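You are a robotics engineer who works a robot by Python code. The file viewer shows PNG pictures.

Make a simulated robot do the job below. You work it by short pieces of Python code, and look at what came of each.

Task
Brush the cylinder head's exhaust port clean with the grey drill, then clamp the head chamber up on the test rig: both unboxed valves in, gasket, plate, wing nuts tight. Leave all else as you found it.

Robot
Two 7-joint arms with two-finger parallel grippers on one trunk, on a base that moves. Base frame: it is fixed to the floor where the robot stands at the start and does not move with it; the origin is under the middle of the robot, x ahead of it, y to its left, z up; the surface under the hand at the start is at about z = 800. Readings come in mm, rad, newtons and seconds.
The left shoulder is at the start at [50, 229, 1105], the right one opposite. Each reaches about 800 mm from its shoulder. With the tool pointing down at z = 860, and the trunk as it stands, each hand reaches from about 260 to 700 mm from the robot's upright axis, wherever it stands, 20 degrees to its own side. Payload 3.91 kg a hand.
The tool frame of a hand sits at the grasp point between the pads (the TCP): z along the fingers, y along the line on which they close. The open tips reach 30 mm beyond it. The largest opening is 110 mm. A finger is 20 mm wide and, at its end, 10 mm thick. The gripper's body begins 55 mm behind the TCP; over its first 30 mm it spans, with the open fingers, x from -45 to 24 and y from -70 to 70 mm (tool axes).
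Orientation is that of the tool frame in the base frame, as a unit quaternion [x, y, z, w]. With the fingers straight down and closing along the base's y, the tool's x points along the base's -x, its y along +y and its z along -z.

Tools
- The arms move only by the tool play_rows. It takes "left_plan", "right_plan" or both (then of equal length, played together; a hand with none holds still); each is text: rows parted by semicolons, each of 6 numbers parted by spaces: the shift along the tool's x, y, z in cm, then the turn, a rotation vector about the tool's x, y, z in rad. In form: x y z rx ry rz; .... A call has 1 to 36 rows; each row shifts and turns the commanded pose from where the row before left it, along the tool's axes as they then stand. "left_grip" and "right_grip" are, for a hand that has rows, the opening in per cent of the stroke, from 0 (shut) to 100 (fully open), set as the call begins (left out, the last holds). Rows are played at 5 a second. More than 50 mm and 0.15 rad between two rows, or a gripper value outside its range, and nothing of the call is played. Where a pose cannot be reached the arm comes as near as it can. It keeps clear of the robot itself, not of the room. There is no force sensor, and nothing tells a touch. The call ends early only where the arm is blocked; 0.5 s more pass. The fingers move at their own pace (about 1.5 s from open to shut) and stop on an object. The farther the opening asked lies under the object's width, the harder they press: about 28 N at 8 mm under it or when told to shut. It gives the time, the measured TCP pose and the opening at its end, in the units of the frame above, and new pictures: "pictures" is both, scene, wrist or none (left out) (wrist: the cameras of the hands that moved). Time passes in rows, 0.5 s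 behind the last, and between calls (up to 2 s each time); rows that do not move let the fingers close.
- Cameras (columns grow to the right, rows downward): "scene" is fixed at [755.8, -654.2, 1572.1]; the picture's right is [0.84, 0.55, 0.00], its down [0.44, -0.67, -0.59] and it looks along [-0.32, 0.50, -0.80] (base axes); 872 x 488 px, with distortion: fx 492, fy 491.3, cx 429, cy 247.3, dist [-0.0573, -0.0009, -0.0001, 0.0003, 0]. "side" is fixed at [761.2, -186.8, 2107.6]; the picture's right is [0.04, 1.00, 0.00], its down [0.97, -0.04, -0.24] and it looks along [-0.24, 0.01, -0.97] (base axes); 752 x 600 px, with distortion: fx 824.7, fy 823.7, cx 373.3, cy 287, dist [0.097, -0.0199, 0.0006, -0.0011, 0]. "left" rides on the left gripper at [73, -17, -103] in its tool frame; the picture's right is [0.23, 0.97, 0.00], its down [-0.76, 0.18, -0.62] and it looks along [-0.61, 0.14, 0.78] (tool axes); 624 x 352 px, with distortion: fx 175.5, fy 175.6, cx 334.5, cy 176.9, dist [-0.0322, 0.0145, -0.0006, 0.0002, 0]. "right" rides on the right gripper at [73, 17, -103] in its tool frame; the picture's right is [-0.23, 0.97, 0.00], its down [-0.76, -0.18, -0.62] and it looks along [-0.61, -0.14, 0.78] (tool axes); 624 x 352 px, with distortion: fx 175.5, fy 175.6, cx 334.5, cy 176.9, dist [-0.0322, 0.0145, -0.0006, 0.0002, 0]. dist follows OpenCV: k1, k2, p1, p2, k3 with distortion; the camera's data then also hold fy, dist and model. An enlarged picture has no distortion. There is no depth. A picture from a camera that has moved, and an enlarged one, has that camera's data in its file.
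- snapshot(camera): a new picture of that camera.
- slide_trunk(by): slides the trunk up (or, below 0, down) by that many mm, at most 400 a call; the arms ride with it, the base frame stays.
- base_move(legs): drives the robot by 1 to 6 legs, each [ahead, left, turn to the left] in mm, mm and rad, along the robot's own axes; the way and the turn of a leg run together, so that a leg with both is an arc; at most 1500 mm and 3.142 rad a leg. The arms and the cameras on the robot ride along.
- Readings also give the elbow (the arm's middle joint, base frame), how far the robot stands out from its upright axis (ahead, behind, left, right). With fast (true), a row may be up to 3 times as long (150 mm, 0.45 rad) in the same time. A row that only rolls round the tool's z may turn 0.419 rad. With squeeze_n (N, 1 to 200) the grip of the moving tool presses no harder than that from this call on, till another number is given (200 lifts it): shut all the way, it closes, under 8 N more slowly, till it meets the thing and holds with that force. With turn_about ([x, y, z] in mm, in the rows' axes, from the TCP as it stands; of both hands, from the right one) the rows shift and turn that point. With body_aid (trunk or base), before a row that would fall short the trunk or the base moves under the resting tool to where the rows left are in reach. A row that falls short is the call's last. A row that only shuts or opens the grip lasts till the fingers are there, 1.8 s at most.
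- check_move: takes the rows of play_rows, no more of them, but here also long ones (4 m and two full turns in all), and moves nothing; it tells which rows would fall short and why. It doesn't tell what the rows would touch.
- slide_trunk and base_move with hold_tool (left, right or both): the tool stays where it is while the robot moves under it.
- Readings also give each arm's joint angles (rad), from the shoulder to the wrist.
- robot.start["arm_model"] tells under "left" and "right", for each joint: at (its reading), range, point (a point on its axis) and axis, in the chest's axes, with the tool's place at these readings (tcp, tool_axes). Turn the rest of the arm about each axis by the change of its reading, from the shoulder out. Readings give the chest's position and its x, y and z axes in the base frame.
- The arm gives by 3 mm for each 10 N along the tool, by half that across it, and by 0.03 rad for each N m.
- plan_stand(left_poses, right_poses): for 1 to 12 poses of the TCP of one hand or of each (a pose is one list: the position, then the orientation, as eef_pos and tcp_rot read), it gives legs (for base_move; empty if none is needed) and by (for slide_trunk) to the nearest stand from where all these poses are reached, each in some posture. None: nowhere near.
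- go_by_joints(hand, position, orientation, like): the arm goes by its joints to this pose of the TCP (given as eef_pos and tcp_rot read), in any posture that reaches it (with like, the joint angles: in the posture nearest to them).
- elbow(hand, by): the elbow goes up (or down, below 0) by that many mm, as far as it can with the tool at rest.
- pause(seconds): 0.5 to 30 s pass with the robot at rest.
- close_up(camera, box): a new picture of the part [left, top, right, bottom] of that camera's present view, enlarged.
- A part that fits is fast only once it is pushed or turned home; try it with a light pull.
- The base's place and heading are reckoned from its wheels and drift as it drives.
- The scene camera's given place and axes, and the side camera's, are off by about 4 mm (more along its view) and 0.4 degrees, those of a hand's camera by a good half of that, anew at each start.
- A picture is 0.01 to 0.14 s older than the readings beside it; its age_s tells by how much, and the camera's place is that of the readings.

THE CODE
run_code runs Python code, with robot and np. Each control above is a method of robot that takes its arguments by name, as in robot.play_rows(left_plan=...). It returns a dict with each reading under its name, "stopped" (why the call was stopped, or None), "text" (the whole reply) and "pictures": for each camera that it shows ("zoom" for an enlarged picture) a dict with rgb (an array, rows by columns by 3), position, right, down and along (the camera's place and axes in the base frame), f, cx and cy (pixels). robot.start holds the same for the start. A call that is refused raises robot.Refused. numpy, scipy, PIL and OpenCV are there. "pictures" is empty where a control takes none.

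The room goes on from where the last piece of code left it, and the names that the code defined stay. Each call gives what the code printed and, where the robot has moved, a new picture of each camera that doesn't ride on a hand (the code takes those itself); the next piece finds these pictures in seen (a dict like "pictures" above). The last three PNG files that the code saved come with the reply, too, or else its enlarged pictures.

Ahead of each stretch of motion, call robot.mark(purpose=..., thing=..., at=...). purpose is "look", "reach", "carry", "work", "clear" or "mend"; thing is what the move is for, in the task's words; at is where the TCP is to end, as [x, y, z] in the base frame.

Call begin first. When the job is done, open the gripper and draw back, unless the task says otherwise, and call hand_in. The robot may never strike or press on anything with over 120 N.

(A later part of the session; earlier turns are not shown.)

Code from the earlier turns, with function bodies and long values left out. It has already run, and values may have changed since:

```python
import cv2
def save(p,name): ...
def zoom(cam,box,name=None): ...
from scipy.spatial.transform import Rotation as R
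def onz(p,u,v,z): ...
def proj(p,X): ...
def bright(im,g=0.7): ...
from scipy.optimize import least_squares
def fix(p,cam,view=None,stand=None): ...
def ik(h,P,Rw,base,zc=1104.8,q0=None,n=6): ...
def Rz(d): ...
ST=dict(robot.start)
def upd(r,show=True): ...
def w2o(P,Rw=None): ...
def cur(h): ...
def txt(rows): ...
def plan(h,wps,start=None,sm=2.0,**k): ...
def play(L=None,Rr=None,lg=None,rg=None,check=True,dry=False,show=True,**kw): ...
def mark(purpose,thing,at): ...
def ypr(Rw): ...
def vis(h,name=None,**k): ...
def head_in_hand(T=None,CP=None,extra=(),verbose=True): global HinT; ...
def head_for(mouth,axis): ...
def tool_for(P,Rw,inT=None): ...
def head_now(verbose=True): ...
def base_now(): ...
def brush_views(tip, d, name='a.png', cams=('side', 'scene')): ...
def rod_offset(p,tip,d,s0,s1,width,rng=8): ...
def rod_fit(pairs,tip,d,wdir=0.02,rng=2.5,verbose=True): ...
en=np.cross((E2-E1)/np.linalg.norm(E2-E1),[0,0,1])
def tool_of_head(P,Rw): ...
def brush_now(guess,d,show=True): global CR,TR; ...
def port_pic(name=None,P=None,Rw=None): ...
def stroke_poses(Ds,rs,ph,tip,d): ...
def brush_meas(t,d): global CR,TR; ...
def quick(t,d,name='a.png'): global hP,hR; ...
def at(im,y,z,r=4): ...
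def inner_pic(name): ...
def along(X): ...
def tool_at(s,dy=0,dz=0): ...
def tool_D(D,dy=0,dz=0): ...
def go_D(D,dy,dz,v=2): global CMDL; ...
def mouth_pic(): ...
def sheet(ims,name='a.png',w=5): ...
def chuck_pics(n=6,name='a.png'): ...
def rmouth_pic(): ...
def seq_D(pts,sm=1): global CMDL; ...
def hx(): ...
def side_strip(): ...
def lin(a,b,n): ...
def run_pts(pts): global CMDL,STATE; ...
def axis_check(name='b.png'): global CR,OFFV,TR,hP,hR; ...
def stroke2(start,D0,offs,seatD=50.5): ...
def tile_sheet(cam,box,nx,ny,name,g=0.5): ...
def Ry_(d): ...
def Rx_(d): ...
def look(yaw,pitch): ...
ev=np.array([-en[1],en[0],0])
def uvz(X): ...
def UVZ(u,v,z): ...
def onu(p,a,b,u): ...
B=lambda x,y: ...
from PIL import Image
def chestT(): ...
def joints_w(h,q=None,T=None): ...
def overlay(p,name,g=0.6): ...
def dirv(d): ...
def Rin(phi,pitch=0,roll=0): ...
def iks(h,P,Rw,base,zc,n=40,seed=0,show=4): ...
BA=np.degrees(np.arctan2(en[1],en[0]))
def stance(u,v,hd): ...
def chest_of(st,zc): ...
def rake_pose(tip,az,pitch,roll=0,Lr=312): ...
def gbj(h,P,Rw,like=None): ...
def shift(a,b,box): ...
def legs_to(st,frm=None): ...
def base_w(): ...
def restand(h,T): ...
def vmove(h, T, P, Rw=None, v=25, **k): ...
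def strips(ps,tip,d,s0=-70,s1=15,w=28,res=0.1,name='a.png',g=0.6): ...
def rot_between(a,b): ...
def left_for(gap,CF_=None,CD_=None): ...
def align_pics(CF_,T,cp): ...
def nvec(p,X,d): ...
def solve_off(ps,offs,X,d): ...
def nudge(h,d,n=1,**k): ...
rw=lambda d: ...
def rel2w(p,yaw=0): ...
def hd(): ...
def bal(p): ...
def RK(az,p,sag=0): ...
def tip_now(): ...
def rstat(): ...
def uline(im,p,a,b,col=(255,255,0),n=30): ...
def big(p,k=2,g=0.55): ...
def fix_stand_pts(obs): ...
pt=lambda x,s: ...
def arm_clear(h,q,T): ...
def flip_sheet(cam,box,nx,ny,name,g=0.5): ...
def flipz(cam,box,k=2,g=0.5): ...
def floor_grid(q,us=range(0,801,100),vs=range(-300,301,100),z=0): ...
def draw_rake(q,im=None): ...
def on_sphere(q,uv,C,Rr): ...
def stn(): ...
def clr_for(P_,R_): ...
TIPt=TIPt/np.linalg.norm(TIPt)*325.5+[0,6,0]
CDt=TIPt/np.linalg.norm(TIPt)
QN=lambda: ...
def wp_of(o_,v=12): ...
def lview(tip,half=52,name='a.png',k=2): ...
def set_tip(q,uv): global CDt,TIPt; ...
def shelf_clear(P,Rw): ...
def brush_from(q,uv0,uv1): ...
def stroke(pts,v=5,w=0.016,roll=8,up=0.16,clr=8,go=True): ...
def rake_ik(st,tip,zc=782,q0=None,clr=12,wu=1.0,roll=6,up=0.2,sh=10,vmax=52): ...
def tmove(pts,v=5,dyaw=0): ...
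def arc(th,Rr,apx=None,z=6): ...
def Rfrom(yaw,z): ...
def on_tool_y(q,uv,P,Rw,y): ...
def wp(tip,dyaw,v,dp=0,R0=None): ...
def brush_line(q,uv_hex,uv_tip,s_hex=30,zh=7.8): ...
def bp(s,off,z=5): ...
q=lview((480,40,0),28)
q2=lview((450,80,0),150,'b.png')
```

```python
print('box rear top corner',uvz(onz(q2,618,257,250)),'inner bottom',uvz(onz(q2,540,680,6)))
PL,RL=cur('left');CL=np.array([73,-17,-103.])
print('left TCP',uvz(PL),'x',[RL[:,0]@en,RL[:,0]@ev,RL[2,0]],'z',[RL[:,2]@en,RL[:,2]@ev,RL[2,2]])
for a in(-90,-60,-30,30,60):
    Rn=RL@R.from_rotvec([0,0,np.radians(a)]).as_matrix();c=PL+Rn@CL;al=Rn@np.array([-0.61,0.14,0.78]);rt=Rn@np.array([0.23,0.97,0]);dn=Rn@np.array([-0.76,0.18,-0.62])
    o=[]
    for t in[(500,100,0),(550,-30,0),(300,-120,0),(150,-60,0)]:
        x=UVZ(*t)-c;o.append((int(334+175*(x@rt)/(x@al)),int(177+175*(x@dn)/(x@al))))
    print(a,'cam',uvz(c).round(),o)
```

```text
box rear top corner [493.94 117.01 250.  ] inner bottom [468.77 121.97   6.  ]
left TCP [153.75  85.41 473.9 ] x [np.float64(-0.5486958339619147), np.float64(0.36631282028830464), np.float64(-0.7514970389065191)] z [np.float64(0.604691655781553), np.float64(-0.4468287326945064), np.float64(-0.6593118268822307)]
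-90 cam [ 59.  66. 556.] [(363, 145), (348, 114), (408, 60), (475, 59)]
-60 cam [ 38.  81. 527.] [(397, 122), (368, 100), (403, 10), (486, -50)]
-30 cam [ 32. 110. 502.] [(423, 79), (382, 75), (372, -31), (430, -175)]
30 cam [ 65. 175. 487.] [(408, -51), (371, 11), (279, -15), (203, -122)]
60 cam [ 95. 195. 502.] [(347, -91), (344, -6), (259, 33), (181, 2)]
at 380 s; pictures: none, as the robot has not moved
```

```python
def lview(tip,half=52,name='a.png',k=None,cam='left',g=0.5):
    p=fix(robot.snapshot(camera=cam)['pictures'][cam],cam);X=UVZ(*tip);u,v=proj(p,X)[0]
    hh=half*0.85;hw=hh*624/352;u=np.clip(u,hw,624-hw) if hw<312 else 312;v=np.clip(v,hh,352-hh) if hh<176 else 176
    z=fix(zoom(cam,[int(max(u-hw,0)),int(max(v-hh,0)),int(min(u+hw,624)),int(min(v+hh,352))]),cam)
    al=X-z['position'];al/=np.linalg.norm(al);rt=-ev-(-ev@al)*al;rt/=np.linalg.norm(rt);dn=np.cross(al,rt)
    Wd,H=1100,800;f=175.5*(Wd/2)/half
    q=dict(position=z['position'],right=rt,down=dn,along=al,f=f,cx=Wd/2,cy=H/2)
    K1=np.array([[z['f'],0,z['cx']],[0,z.get('fy',z['f']),z['cy']],[0,0,1]]);K2=np.array([[f,0,Wd/2],[0,f,H/2],[0,0,1]])
    M=K1@np.array([z['right'],z['down'],z['along']])@np.array([rt,dn,al]).T@np.linalg.inv(K2)
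    q['rgb']=cv2.warpPerspective(bright(z['rgb'],g),M,(Wd,H),flags=cv2.INTER_CUBIC|cv2.WARP_INVERSE_MAP)
    st=50 if half<80 else 100
    Image.fromarray(draw_rake(q,floor_grid(q,range(-100,801,st),range(-300,201,st)))).save(name);return q
def rk(tip,az,pitch,roll=None,v=12):
    if roll is None: roll=np.interp(pitch,[0,33,45,60],[13,8,5.5,0])
    def f(x):
        Rw=Rin(*x);d=Rw@CDt
        return [np.degrees(np.arctan2(d[1],d[0]))-BA-az,-np.degrees(np.arcsin(d[2]))-pitch,-np.degrees(np.arcsin(Rw[2,0]/np.hypot(Rw[0,2],Rw[1,2])))-roll]
    s=least_squares(f,[az+BA,pitch,0.]);Rw=Rin(*s.x);return (UVZ(*tip)-Rw@TIPt,Rw,v)
def handle_pts(P,Rw):
    sx=np.cross([0,1,0],CDt);sx/=np.linalg.norm(sx);return [uvz(P+Rw@(np.array([5,0,0])-20*CDt-k*sx)).round() for k in(172,225)]
def chk(W):
    for w_ in W:
        qq,e_,c=clr_for(*w_[:2]);print('TCP',uvz(w_[0]).round(),'handle',*handle_pts(*w_[:2]),'shelf',round(shelf_clear(*w_[:2])),'q',qq,e_,c[:3])
q=lview((532,30,0),30)
chk([rk(tip_now(),31.9,34.1,7.2)]);print(uvz(cur('right')[0]))
W=[rk((535,35,22),33,42),rk((512,55,22),34,48)];chk(W)
chk([rk((504,64,6),34,48),rk((451,84,6),36,48)])
Rn=RL@R.from_rotvec([0,0,np.radians(-80)]).as_matrix();Pn=PL+[0,0,-40]+5*ev
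print(ik('left',*w2o(Pn,Rn),base_now()[0],base_now()[1],np.array(ST['left_joint angles'])),uvz(Pn+Rn@CL))
print(robot.check_move(left_plan=txt(plan('left',[(Pn,Rn,14)])),right_plan=txt((plan('right',W,w=0.04)+[np.zeros(6)]*20)[:len(plan('left',[(Pn,Rn,14)]))]))['text'])
```

```text
TCP [ 320. -114.  190.] handle [234.  26. 228.] [211.  73. 236.] shelf 15 q [ 0.02  0.71 -0.77  0.9  -1.4  -0.45  1.19] 0.0 [37. 15. -5.]
[ 320.77 -115.62  189.9 ]
TCP [331. -92. 239.] handle [247.  49. 277.] [224.  96. 284.] shelf 66 q [-0.06  0.1   0.57  1.23 -2.54  0.45  1.06] 0.0 [37. 50. 66.]
TCP [330. -62. 263.] handle [245.  79. 299.] [222. 126. 305.] shelf 110 q [-0.07  0.16  0.42  1.35 -2.83  0.62  1.45] 0.0 [37. 48. 61.]
TCP [322. -53. 247.] handle [237.  88. 283.] [214. 135. 289.] shelf 105 q [-0.04  0.1   0.46  1.31 -2.85  0.58  1.38] 0.0 [37. 49. 64.]
TCP [273. -39. 247.] handle [184.  99. 283.] [159. 145. 289.] shelf 113 q [-0.08 -0.1   0.58  1.45 -2.86  0.62  1.18] 0.0 [37. 59. 84.]
(array([ 0.86, -0.05, -1.4 ,  1.25,  1.04, -0.68,  1.16]), 0.00047833711276571144, array([234.48, 212.51, 590.09])) [ 50.49  73.85 506.64]
every row is in reach
at 380 s; pictures: scene, side, a.png
```

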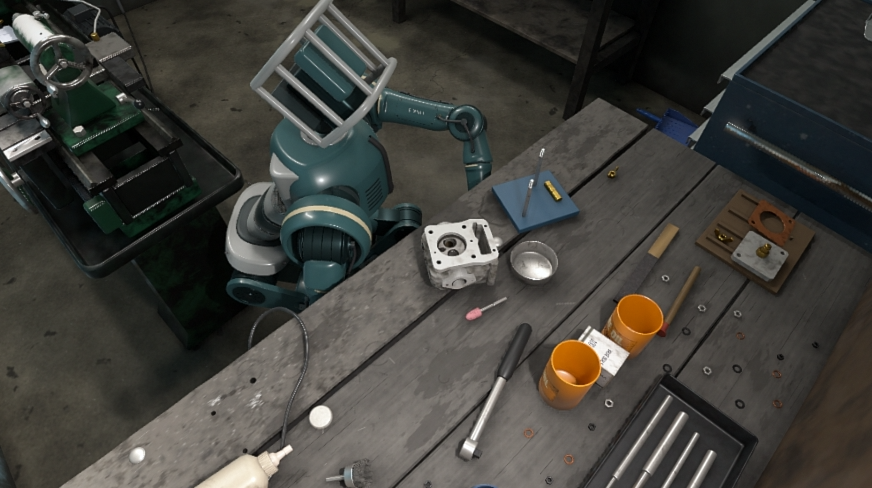

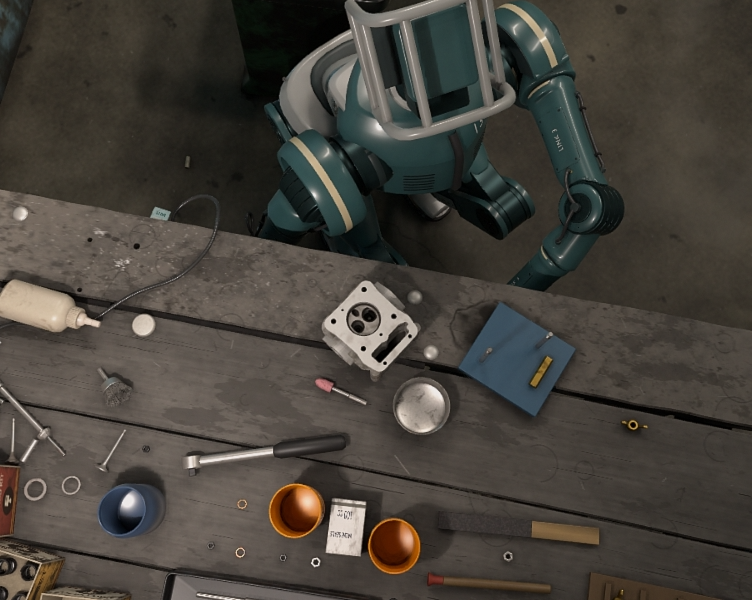

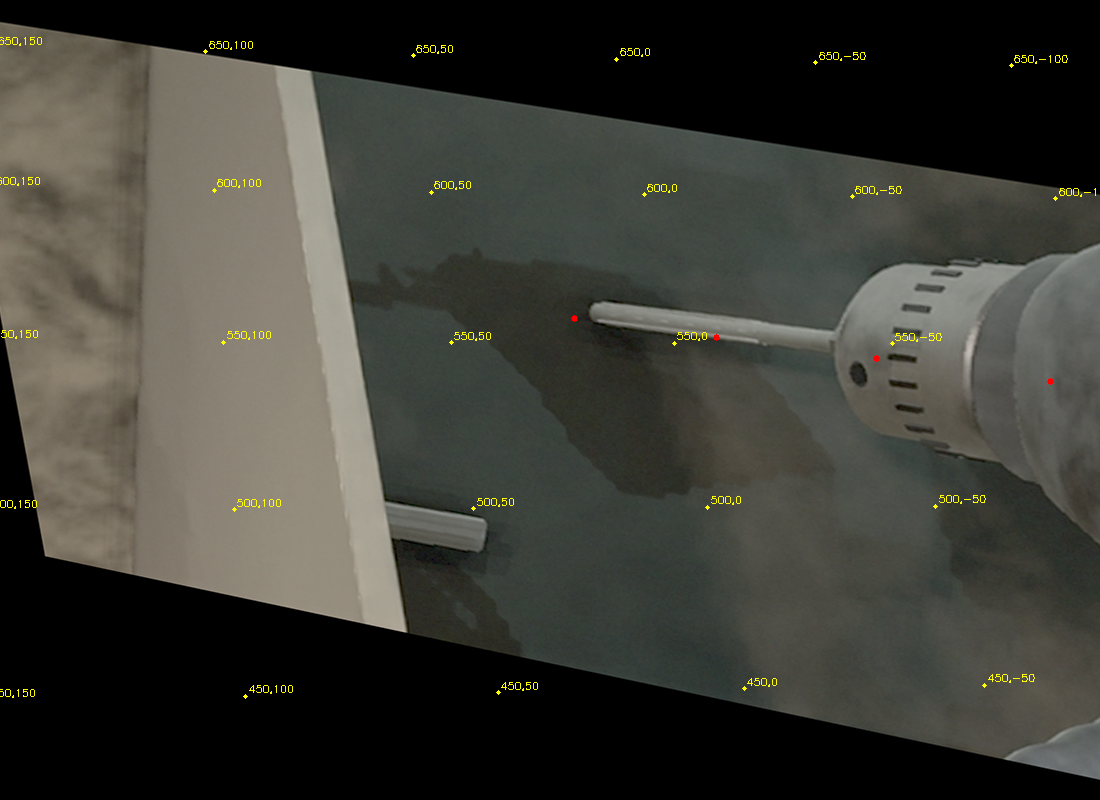

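```python
set_tip(q,(597,313))
W=[rk((540,28,24),32,41,v=7)]
mark('mend','fallen brush, rake it out',W[-1][0])
r=play(plan('left',[(Pn,Rn,14)]),plan('right',W,w=0.014));rstat()
q=lview((505,80,0),42)
```

```text
tip [552.34  17.92   6.83] in tool [-19.32   8.07 323.32]
t 382.9 stopped: stopped in row 10 (right hand): the arm was blocked; the commanded pose is now the measured one
  left [573.5  -74.96 450.6 ] yaw -10.8 z [ 50.55 -56.56 -65.16] w 100.2 q [ 1.54 -0.24 -2.33  1.28 -0.18 -0.04  2.88]
  right [ 692.94 -310.54  219.2 ] yaw 92.3 z [ 76.6   17.43 -61.88] w 62.7 q [-0.1   0.71 -0.45  1.1  -0.94 -0.27  0.52]
clock: 382.9
left_eef_pos: [571.1, -73.8, 450.6]
left_tcp_rot: [-0.009, 0.909, -0.315, 0.274]
left_gripper_width: 100.2
left_joint angles: [1.545, -0.244, -2.327, 1.281, -0.183, -0.035, 2.876]
left_elbow: [312.1, 200.3, 774.0]
right_eef_pos: [689.7, -309.8, 219.2]
right_tcp_rot: [0.669, -0.602, 0.253, -0.356]
right_gripper_width: 62.7
right_joint angles: [-0.101, 0.709, -0.454, 1.096, -0.937, -0.269, 0.524]
right_elbow: [357.7, -438.9, 548.8]
left joints allow a turn about the tool's z of: [6.283, -2.269]
right joints allow a turn about the tool's z of: [3.84, -4.538]
trunk travel left (down, up): [-12.0, 491.0]
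robot x, y, heading: [97.0, -105.5, 0.556]
stands out: [463.0, 295.0, 295.0, 547.0]
chest position: [96.1, -105.0, 792.1]
chest axes: [[0.8476, 0.5306, -0.0013], [-0.5306, 0.8476, 0.0014], [0.0019, -0.0005, 1.0]]
stopped in row 10 (right hand): the arm was blocked; the commanded pose is now the measured one
tip [544.6  18.9  14.6] az 31.5 pitch 39.0 roll 6.6 TCP [ 328. -108.  219.] S [ -99. -169.  792.] E [  34. -311.  550.] W [ 193. -172.  336.] clear [37. 19.  2. 75. 82.]
at 383 s; pictures: scene, side, a.png
```

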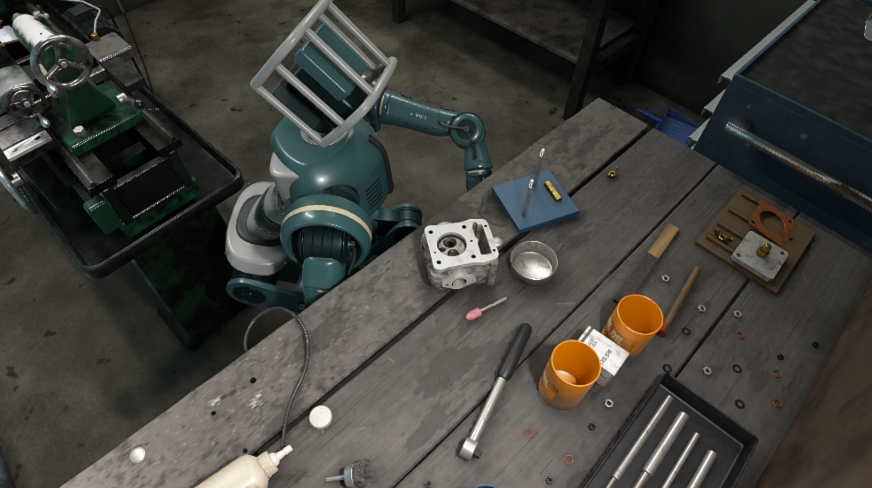

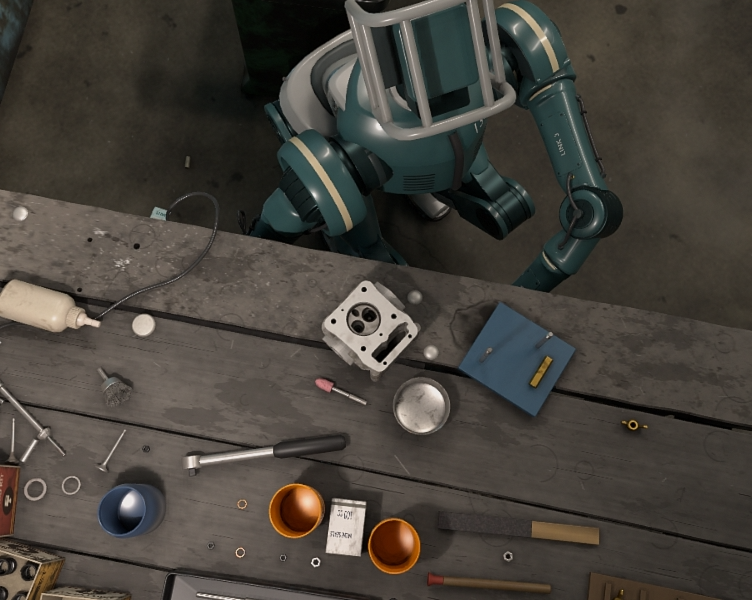

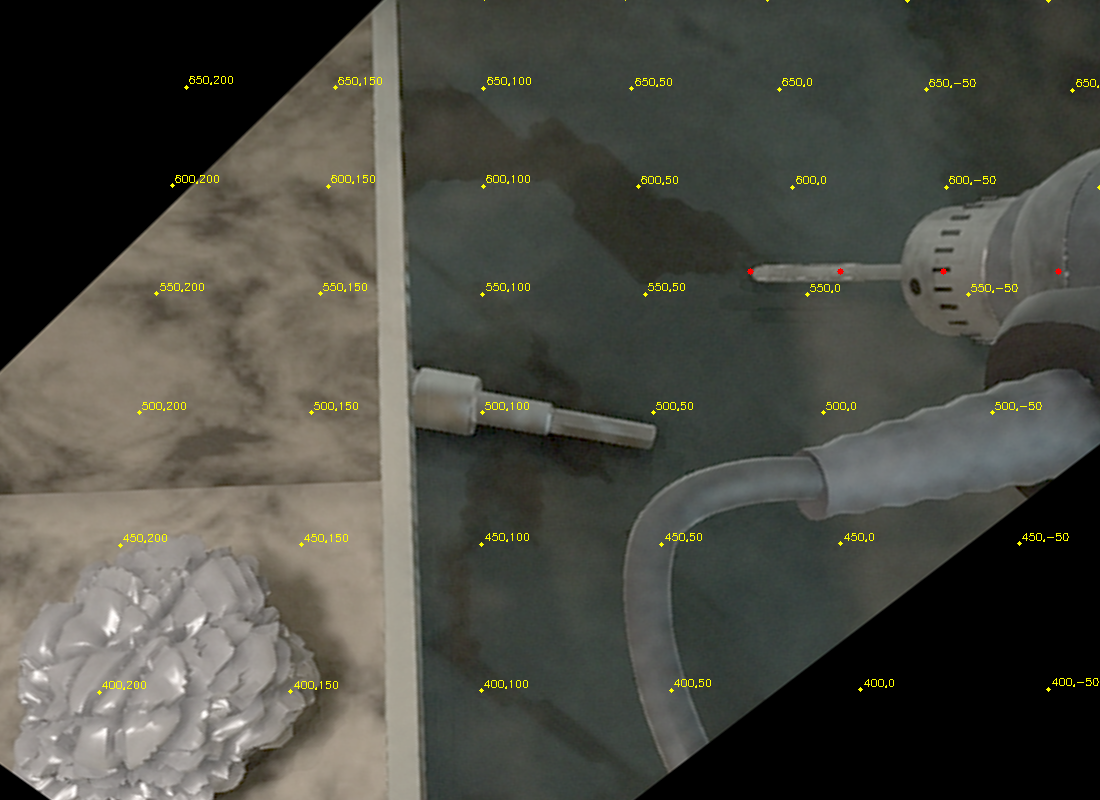

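```python
e,d=brush_line(q,(551,420),(415,398),zh=7.6);print(uvz(onz(q,655,437,7)))
b=base_w();print(b,uvz([b[0],b[1],0]),np.degrees(b[2])-BA)
lg_=legs_to(stance(-358,-2,34),base_w());print(lg_)
mark('mend','fallen brush, make room for the rake arm',cur('right')[0])
r=upd(robot.base_move(legs=[lg_],hold_tool='right'));rstat()
b=base_w();print(uvz([b[0],b[1],0]),np.degrees(b[2])-BA)
q=lview((505,80,0),42)
```

```text
hex/neck [489.9  80.1   7.6] tip [496.3 119.3  10. ] L 39.7 th 80.7 end [485.   50.5] apex [ 451. -157.]
[483.82  50.44   7.  ]
(np.float64(98.61462745053664), np.float64(-107.86367075186848), np.float64(0.5629013536142125)) [-296.78  -43.37    0.  ] 45.17294458414088
[-20.852806319906982, 71.01089483346188, -0.195004670136127]
t 386.2 stopped: None
  left [ 519.96 -119.05  451.3 ] yaw -22.5 z [ 37.98 -65.72 -65.1 ] w 100.2 q [ 1.53 -0.24 -2.33  1.27 -0.19 -0.04  2.87]
  right [ 694.66 -315.13  220.5 ] yaw 91.5 z [ 77.02  15.83 -61.79] w 62.6 q [ 0.31  0.49 -0.36  0.58 -0.74  0.11 -0.06]
tip [550.1  10.2  16.1] az 30.2 pitch 39.0 roll 6.3 TCP [ 331. -112.  220.] S [-189. -165.  794.] E [ -26. -226.  537.] W [ 193. -174.  337.] clear [127.  99.  68.  93. 100.]
[-357.3    -2.24    0.  ] 33.58372601989073
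at 387 s; pictures: scene, side, a.png
```

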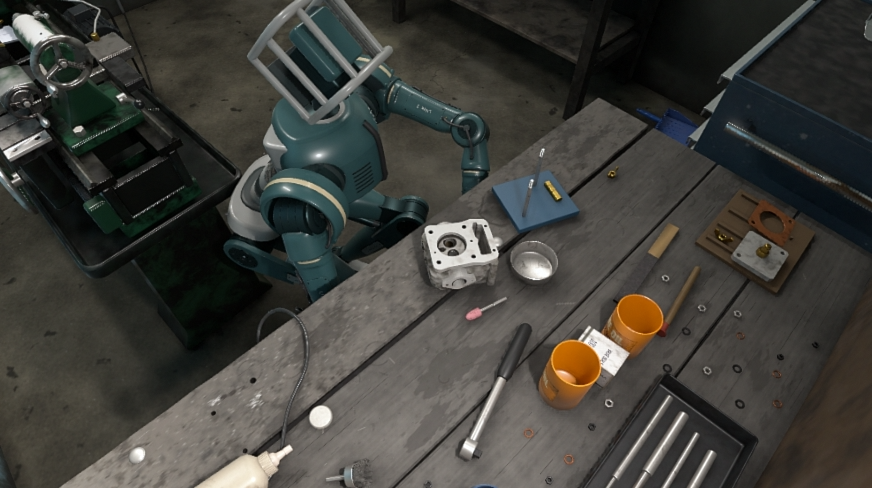

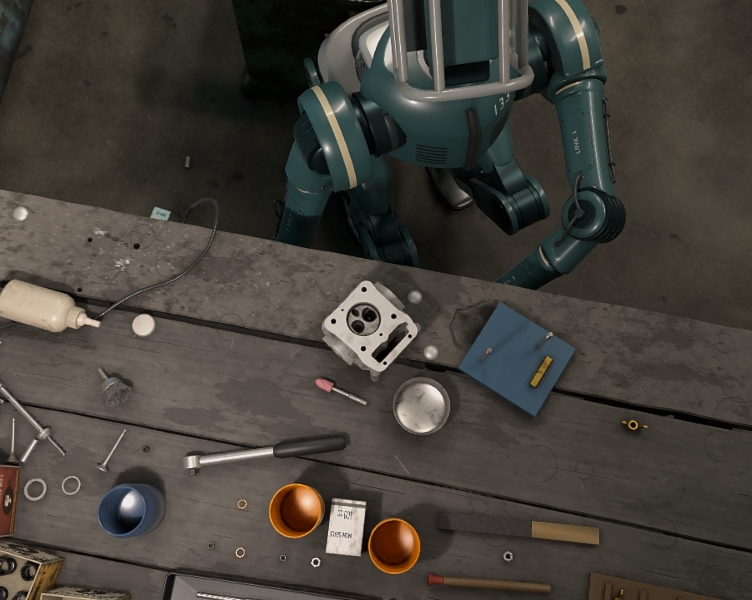

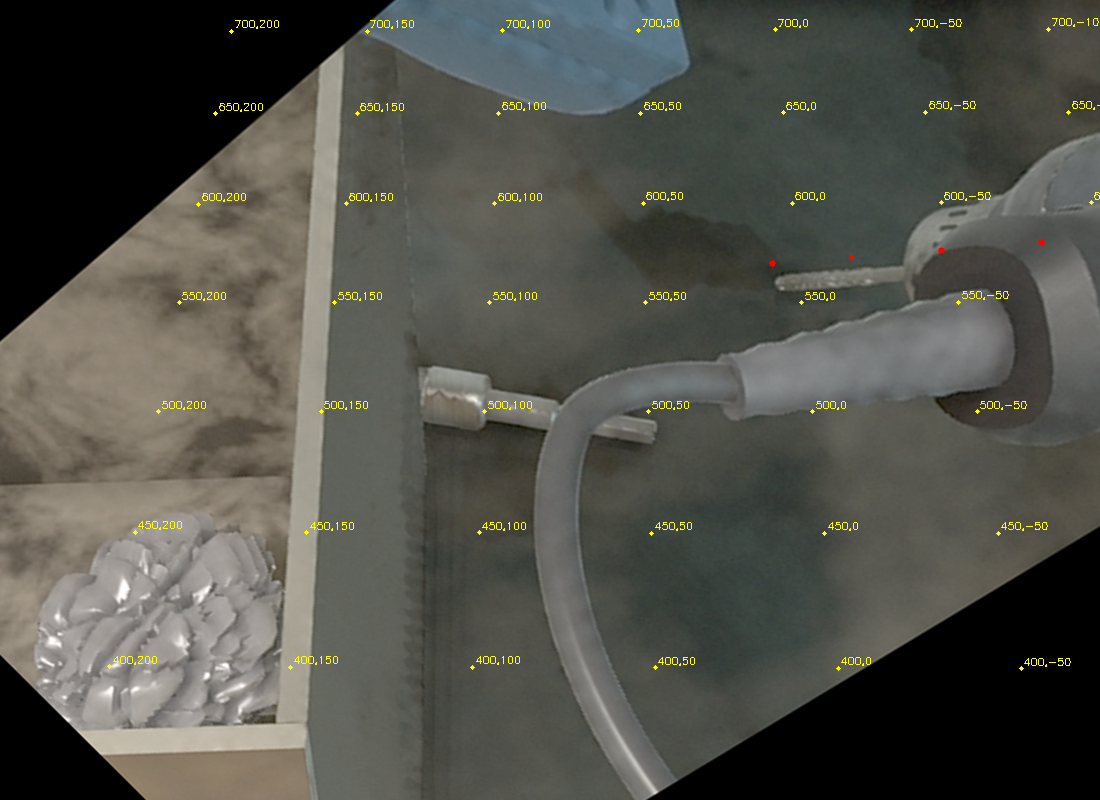

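```python
print('corner',uvz(onz(q,427,468,0)),'side',uvz(onz(q,420,790,0)),'hex end',uvz(onz(q,655,431,7)))
set_tip(q,(781,284))
W=[rk((530,40,24),32,44,v=9),rk((508,63,16),34,48,v=8)];chk(W)
mark('mend','fallen brush, rake it out',W[-1][0])
r=play(None,plan('right',W,w=0.025));rstat()
q=lview((490,70,0),42)
```

```text
corner [475.94 116.31  -0.  ] side [358.76 112.15   0.  ] hex end [484.56  48.34   7.  ]
tip [546.58   7.37  10.69] in tool [-17.47  14.88 323.19]
TCP [330. -79. 250.] handle [247.  63. 284.] [225. 111. 290.] shelf 82 q [ 0.37  0.66 -0.77  0.84  0.23 -0.14 -0.65] 0.0 [127.  89.  43.]
TCP [326. -54. 257.] handle [238.  86. 290.] [214. 133. 295.] shelf 107 q [ 0.49  0.71 -1.02  0.9   0.32 -0.22 -0.58] 0.0 [127.  81.  21.]
t 389.1 stopped: stopped in row 11 (right hand): the arm was blocked; the commanded pose is now the measured one
  left [ 518.55 -118.26  450.5 ] yaw -22.5 z [ 37.98 -65.72 -65.1 ] w 100.2 q [ 1.53 -0.24 -2.33  1.27 -0.19 -0.04  2.87]
  right [ 691.18 -264.84  248.3 ] yaw 98.2 z [ 67.77  18.71 -71.11] w 62.6 q [ 0.59  0.76 -1.33  0.9  -0.16 -0.19  0.14]
clock: 389.1
left_eef_pos: [516.0, -116.9, 450.5]
left_tcp_rot: [0.083, 0.905, -0.342, 0.24]
left_gripper_width: 100.2
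left_joint angles: [1.534, -0.244, -2.327, 1.272, -0.187, -0.035, 2.873]
left_elbow: [323.3, 200.7, 772.8]
right_eef_pos: [688.1, -264.1, 248.3]
right_tcp_rot: [0.709, -0.594, 0.217, -0.312]
right_gripper_width: 62.6
right_joint angles: [0.593, 0.761, -1.333, 0.902, -0.157, -0.19, 0.14]
right_elbow: [369.1, -386.7, 597.3]
right joints allow a turn about the tool's z of: [5.061, -4.538]
trunk travel left (down, up): [-14.0, 489.0]
robot x, y, heading: [43.9, -51.3, 0.357]
stands out: [580.0, 295.0, 295.0, 513.0]
chest position: [46.3, -51.2, 794.9]
chest axes: [[0.9373, 0.3484, -0.0018], [-0.3484, 0.9373, 0.0012], [0.0021, -0.0005, 1.0]]
stopped in row 11 (right hand): the arm was blocked; the commanded pose is now the measured one
tip [498.7  56.    9.2] az 34.6 pitch 47.4 roll 5.1 TCP [316. -64. 248.] S [-189. -166.  795.] E [  35. -257.  599.] W [ 198. -126.  383.] clear [127.  75.   2.  26.  33.]
at 390 s; pictures: scene, side, a.png
```

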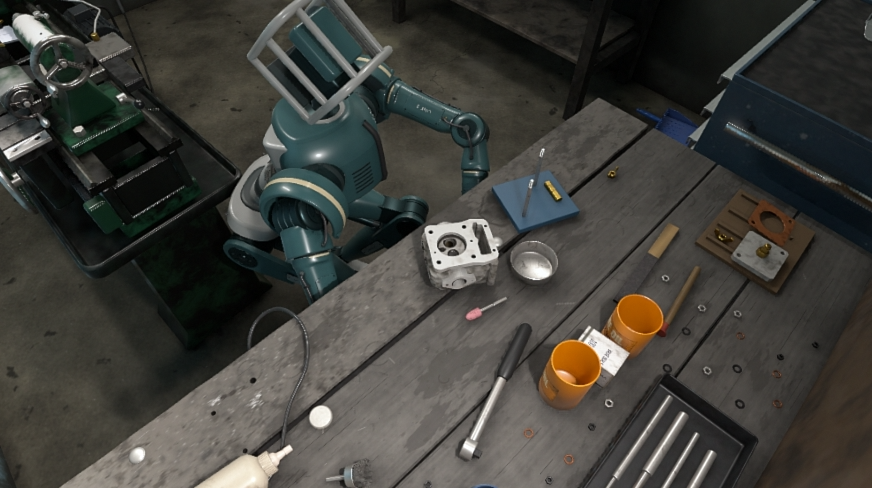

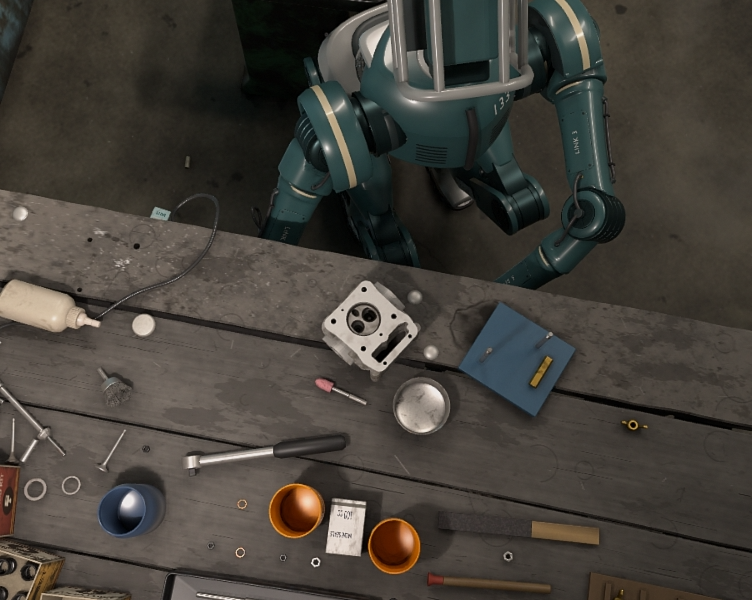

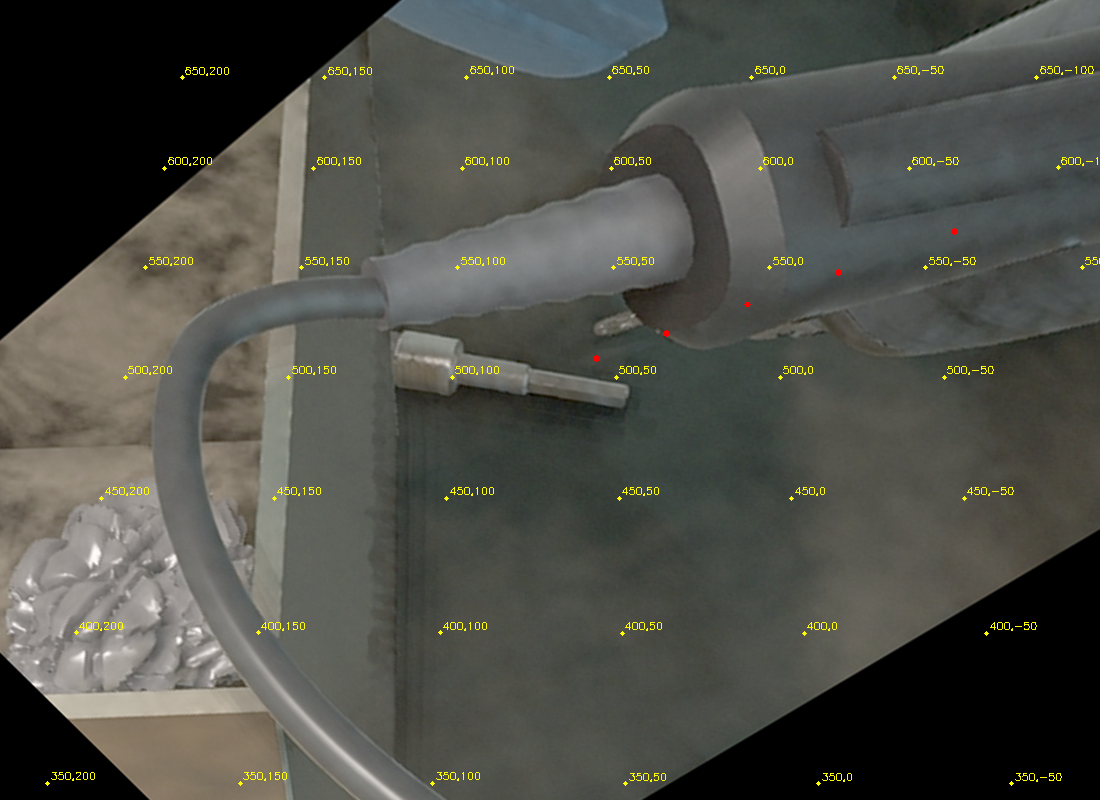

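```python
print(uvz(on_sphere(q,(603,327),cur('right')[0],324.)))
r=upd(robot.elbow(hand='right',by=-110));rstat()
q=lview((490,70,0),42)
```

```text
[506.75  53.96  14.5 ]
t 392.3 stopped: None
  left [ 518.26 -118.76  450.3 ] yaw -22.6 z [ 37.93 -65.81 -65.05] w 100.2 q [ 1.52 -0.24 -2.33  1.26 -0.19 -0.03  2.87]
  right [ 690.88 -265.44  247.8 ] yaw 97.9 z [ 67.25  17.88 -71.81] w 62.6 q [ 0.24  0.35  0.01  0.88  0.64 -0.42 -1.84]
tip [497.5  52.5   6.5] az 34.1 pitch 48.0 roll 5.1 TCP [316. -65. 248.] S [-190. -167.  796.] E [ -57. -208.  518.] W [ 199. -127.  384.] clear [128. 111.  93. 121. 128.]
at 393 s; pictures: scene, side, a.png
```

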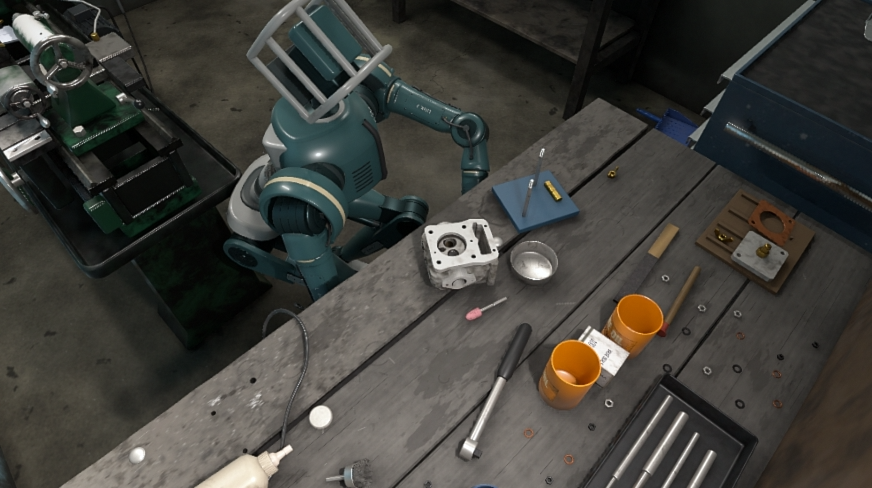

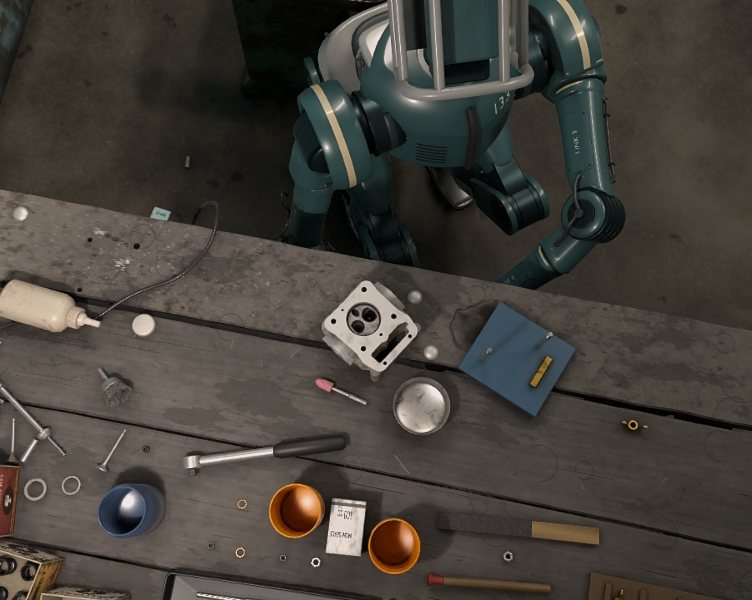

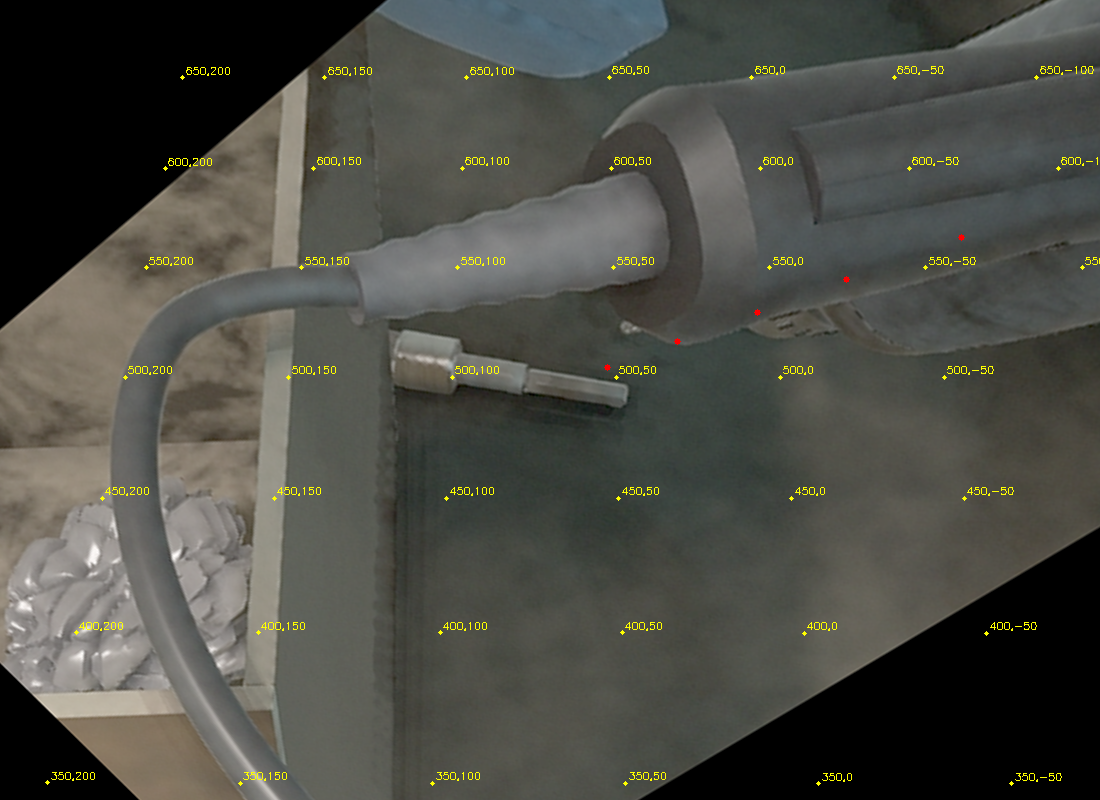

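```python
q=lview((505,52,0),16)
Image.fromarray(q['rgb']).save('b.png')
```

```text
at 393 s; pictures: a.png, b.png
```

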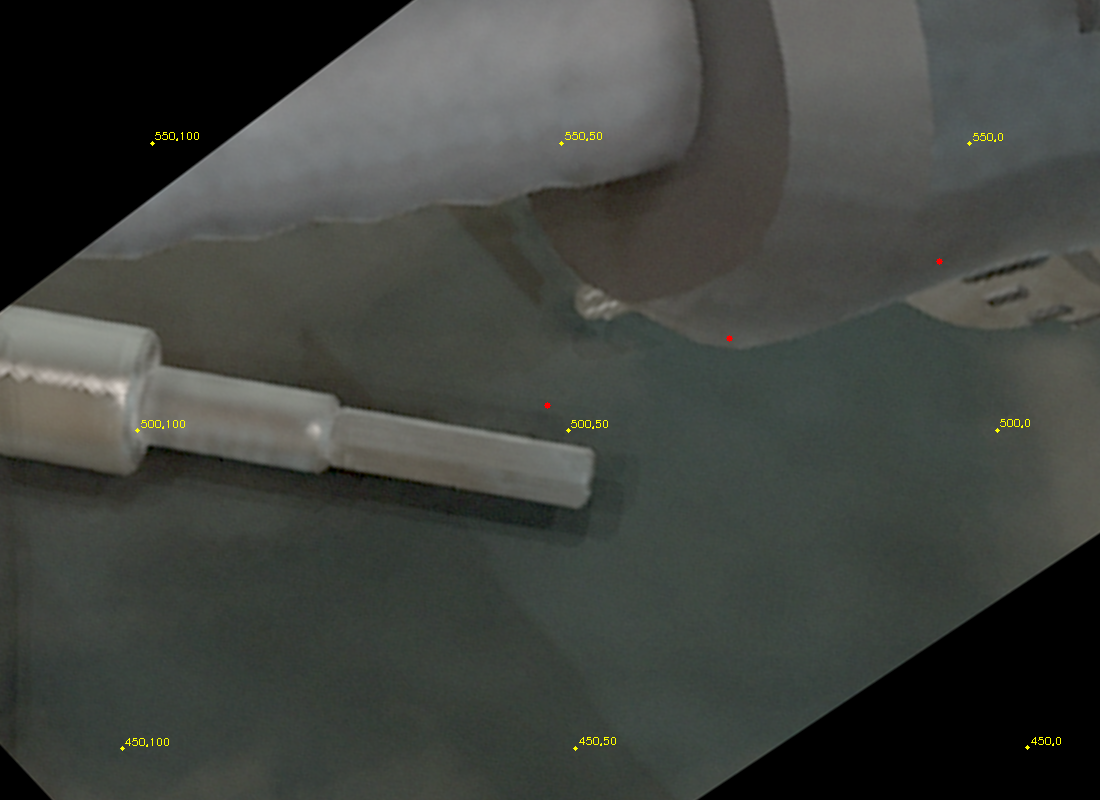

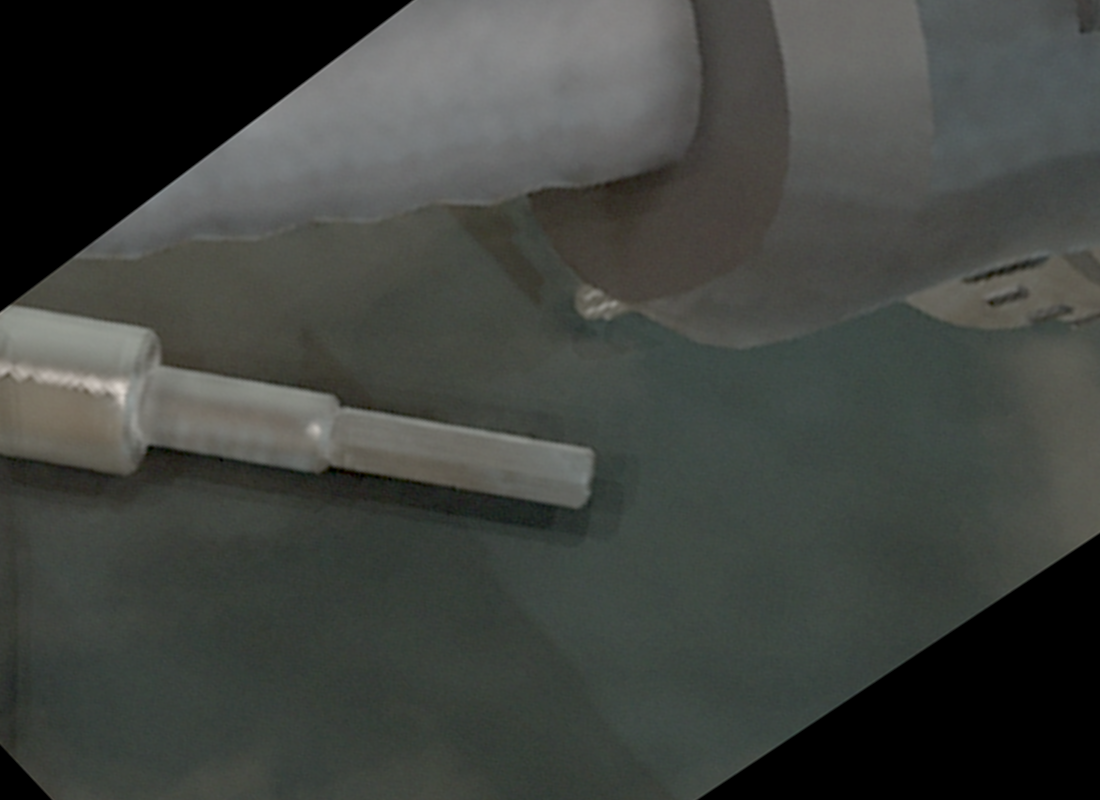

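```python
set_tip(q,(597,300));rstat()
pts=[(503,66,6,8),(483,67,6,7),(465,68,6,6),(448,74,6,6),(437,85,6,5),(432,94,6,4)]
t0=tip_now();Rw=cur('right')[1];d_=Rw@CDt;az0=np.degrees(np.arctan2(d_[1],d_[0]))-BA
W=[rk(p[:3],az0+1+i*1.0,48,6.5,v=p[3]) for i,p in enumerate(pts)];chk([W[0],W[-1]])
mark('mend','fallen brush, rake it out',W[-1][0])
r=play(None,plan('right',W,w=0.025,sm=1.0));rstat()
q=lview((460,85,0),36)
```

```text
tip [508.76  46.67  12.53] in tool [ -7.92   4.58 323.87]
tip [508.8  46.7  12.5] az 31.2 pitch 46.5 roll 5.1 TCP [316. -65. 248.] S [-190. -167.  796.] E [ -57. -208.  518.] W [ 199. -127.  384.] clear [128. 111.  93. 121. 128.]
TCP [317. -45. 247.] handle [235.  98. 280.] [212. 145. 286.] shelf 109 q [ 0.34  0.52 -0.47  0.85  0.6  -0.33 -1.33] 0.0 [128.  97.  63.]
TCP [257. -33. 247.] handle [162. 102. 280.] [135. 148. 286.] shelf 112 q [ 0.17  0.59 -0.53  1.13  0.38 -0.37 -1.05] 0.0 [128. 105.  80.]
t 396.9 stopped: None
  left [ 518.06 -118.76  450.7 ] yaw -22.6 z [ 37.93 -65.81 -65.05] w 100.2 q [ 1.53 -0.24 -2.33  1.27 -0.19 -0.03  2.87]
  right [ 641.02 -219.42  247.4 ] yaw 101.9 z [ 63.79  23.52 -73.33] w 62.6 q [ 0.09  0.29  0.01  1.13  0.5  -0.51 -1.73]
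tip [434.3  95.1   7.4] az 36.7 pitch 47.7 roll 6.2 TCP [257. -31. 247.] S [-191. -167.  796.] E [-104. -216.  502.] W [ 149. -102.  387.] clear [129. 125. 124. 158. 163.]
at 397 s; pictures: scene, side, a.png
```

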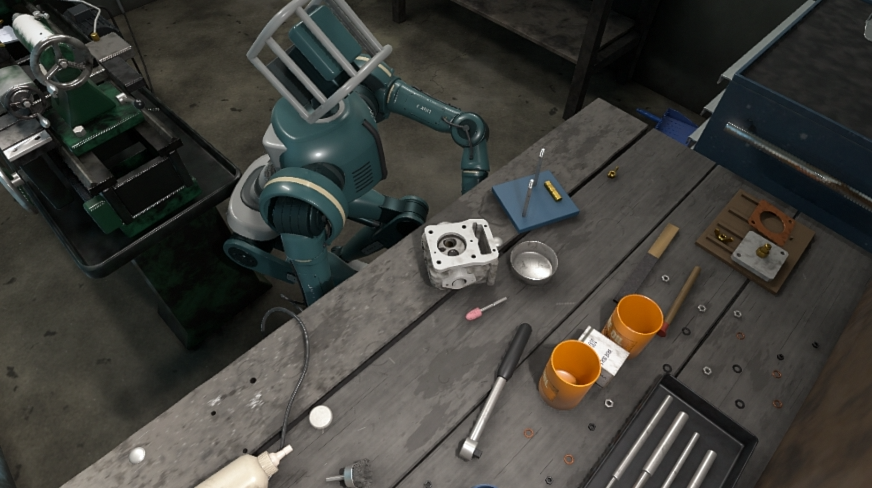

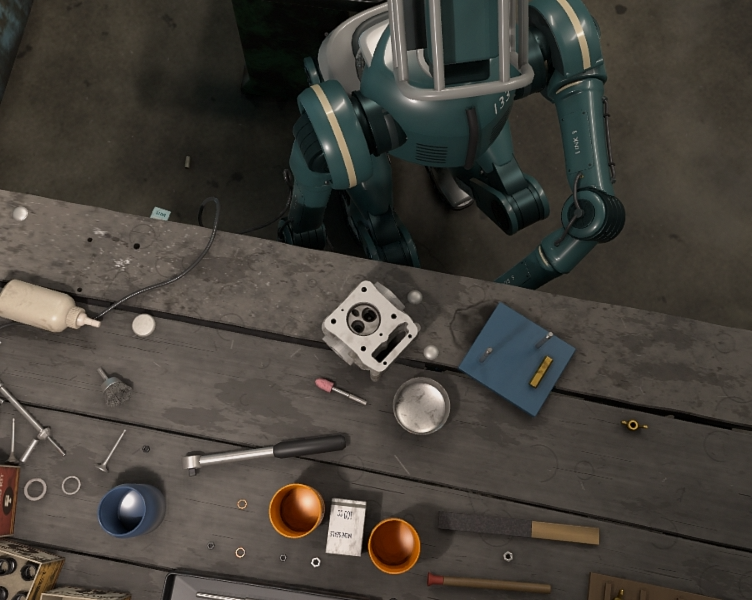

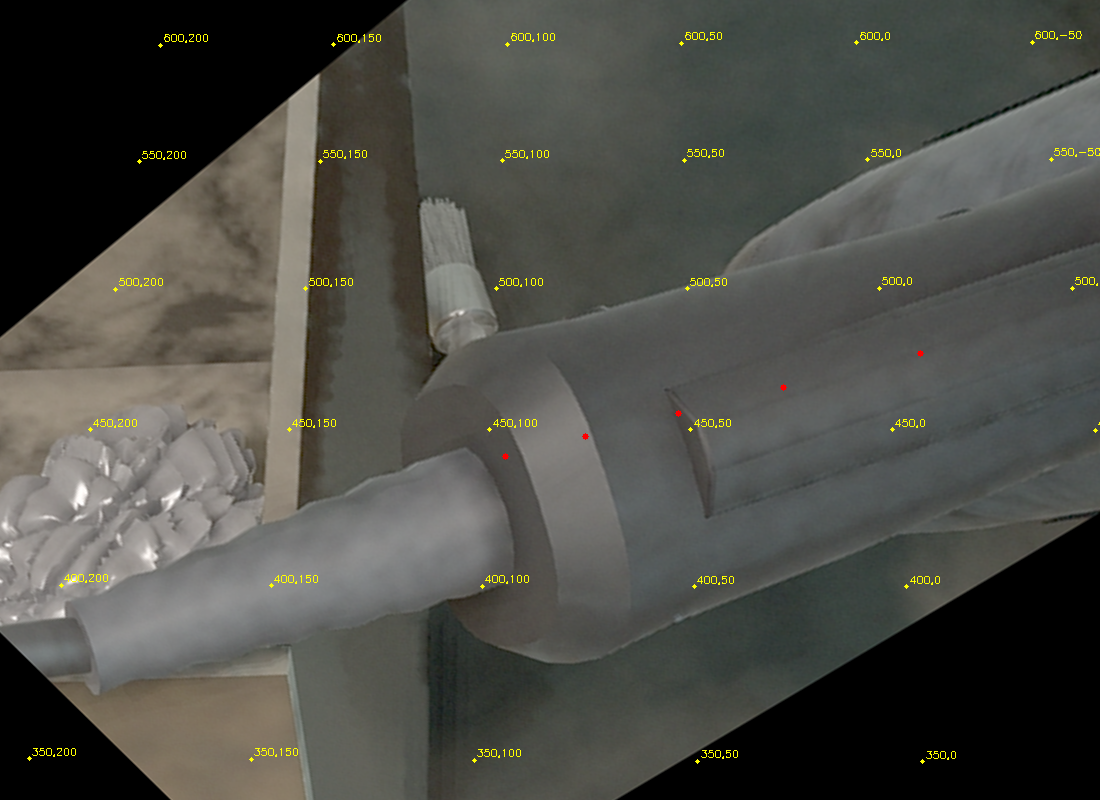

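```python
a=uvz(onz(q,466,328,8.5));print('cup back',a)
for p0,p1 in[((497,315),(478,268)),((476,262),(465,208))]:
    x=uvz(onz(q,*p0,9));y=uvz(onz(q,*p1,9));print(x,y,np.degrees(np.arctan2(*(y-x)[[1,0]])))
qr=lview((460,90,0),50,'b.png',cam='right')
save(big(zoom('side',[180,140,380,300]),1,0.6),'c.png')
```

```text
cup back [477.05 106.46   8.5 ]
[481.19  98.71   9.  ] [498.34 104.19   9.  ] 17.717595821326427
[500.58 104.8    9.  ] [521.13 108.49   9.  ] 10.190558172048172
at 397 s; pictures: b.png, c.png
```

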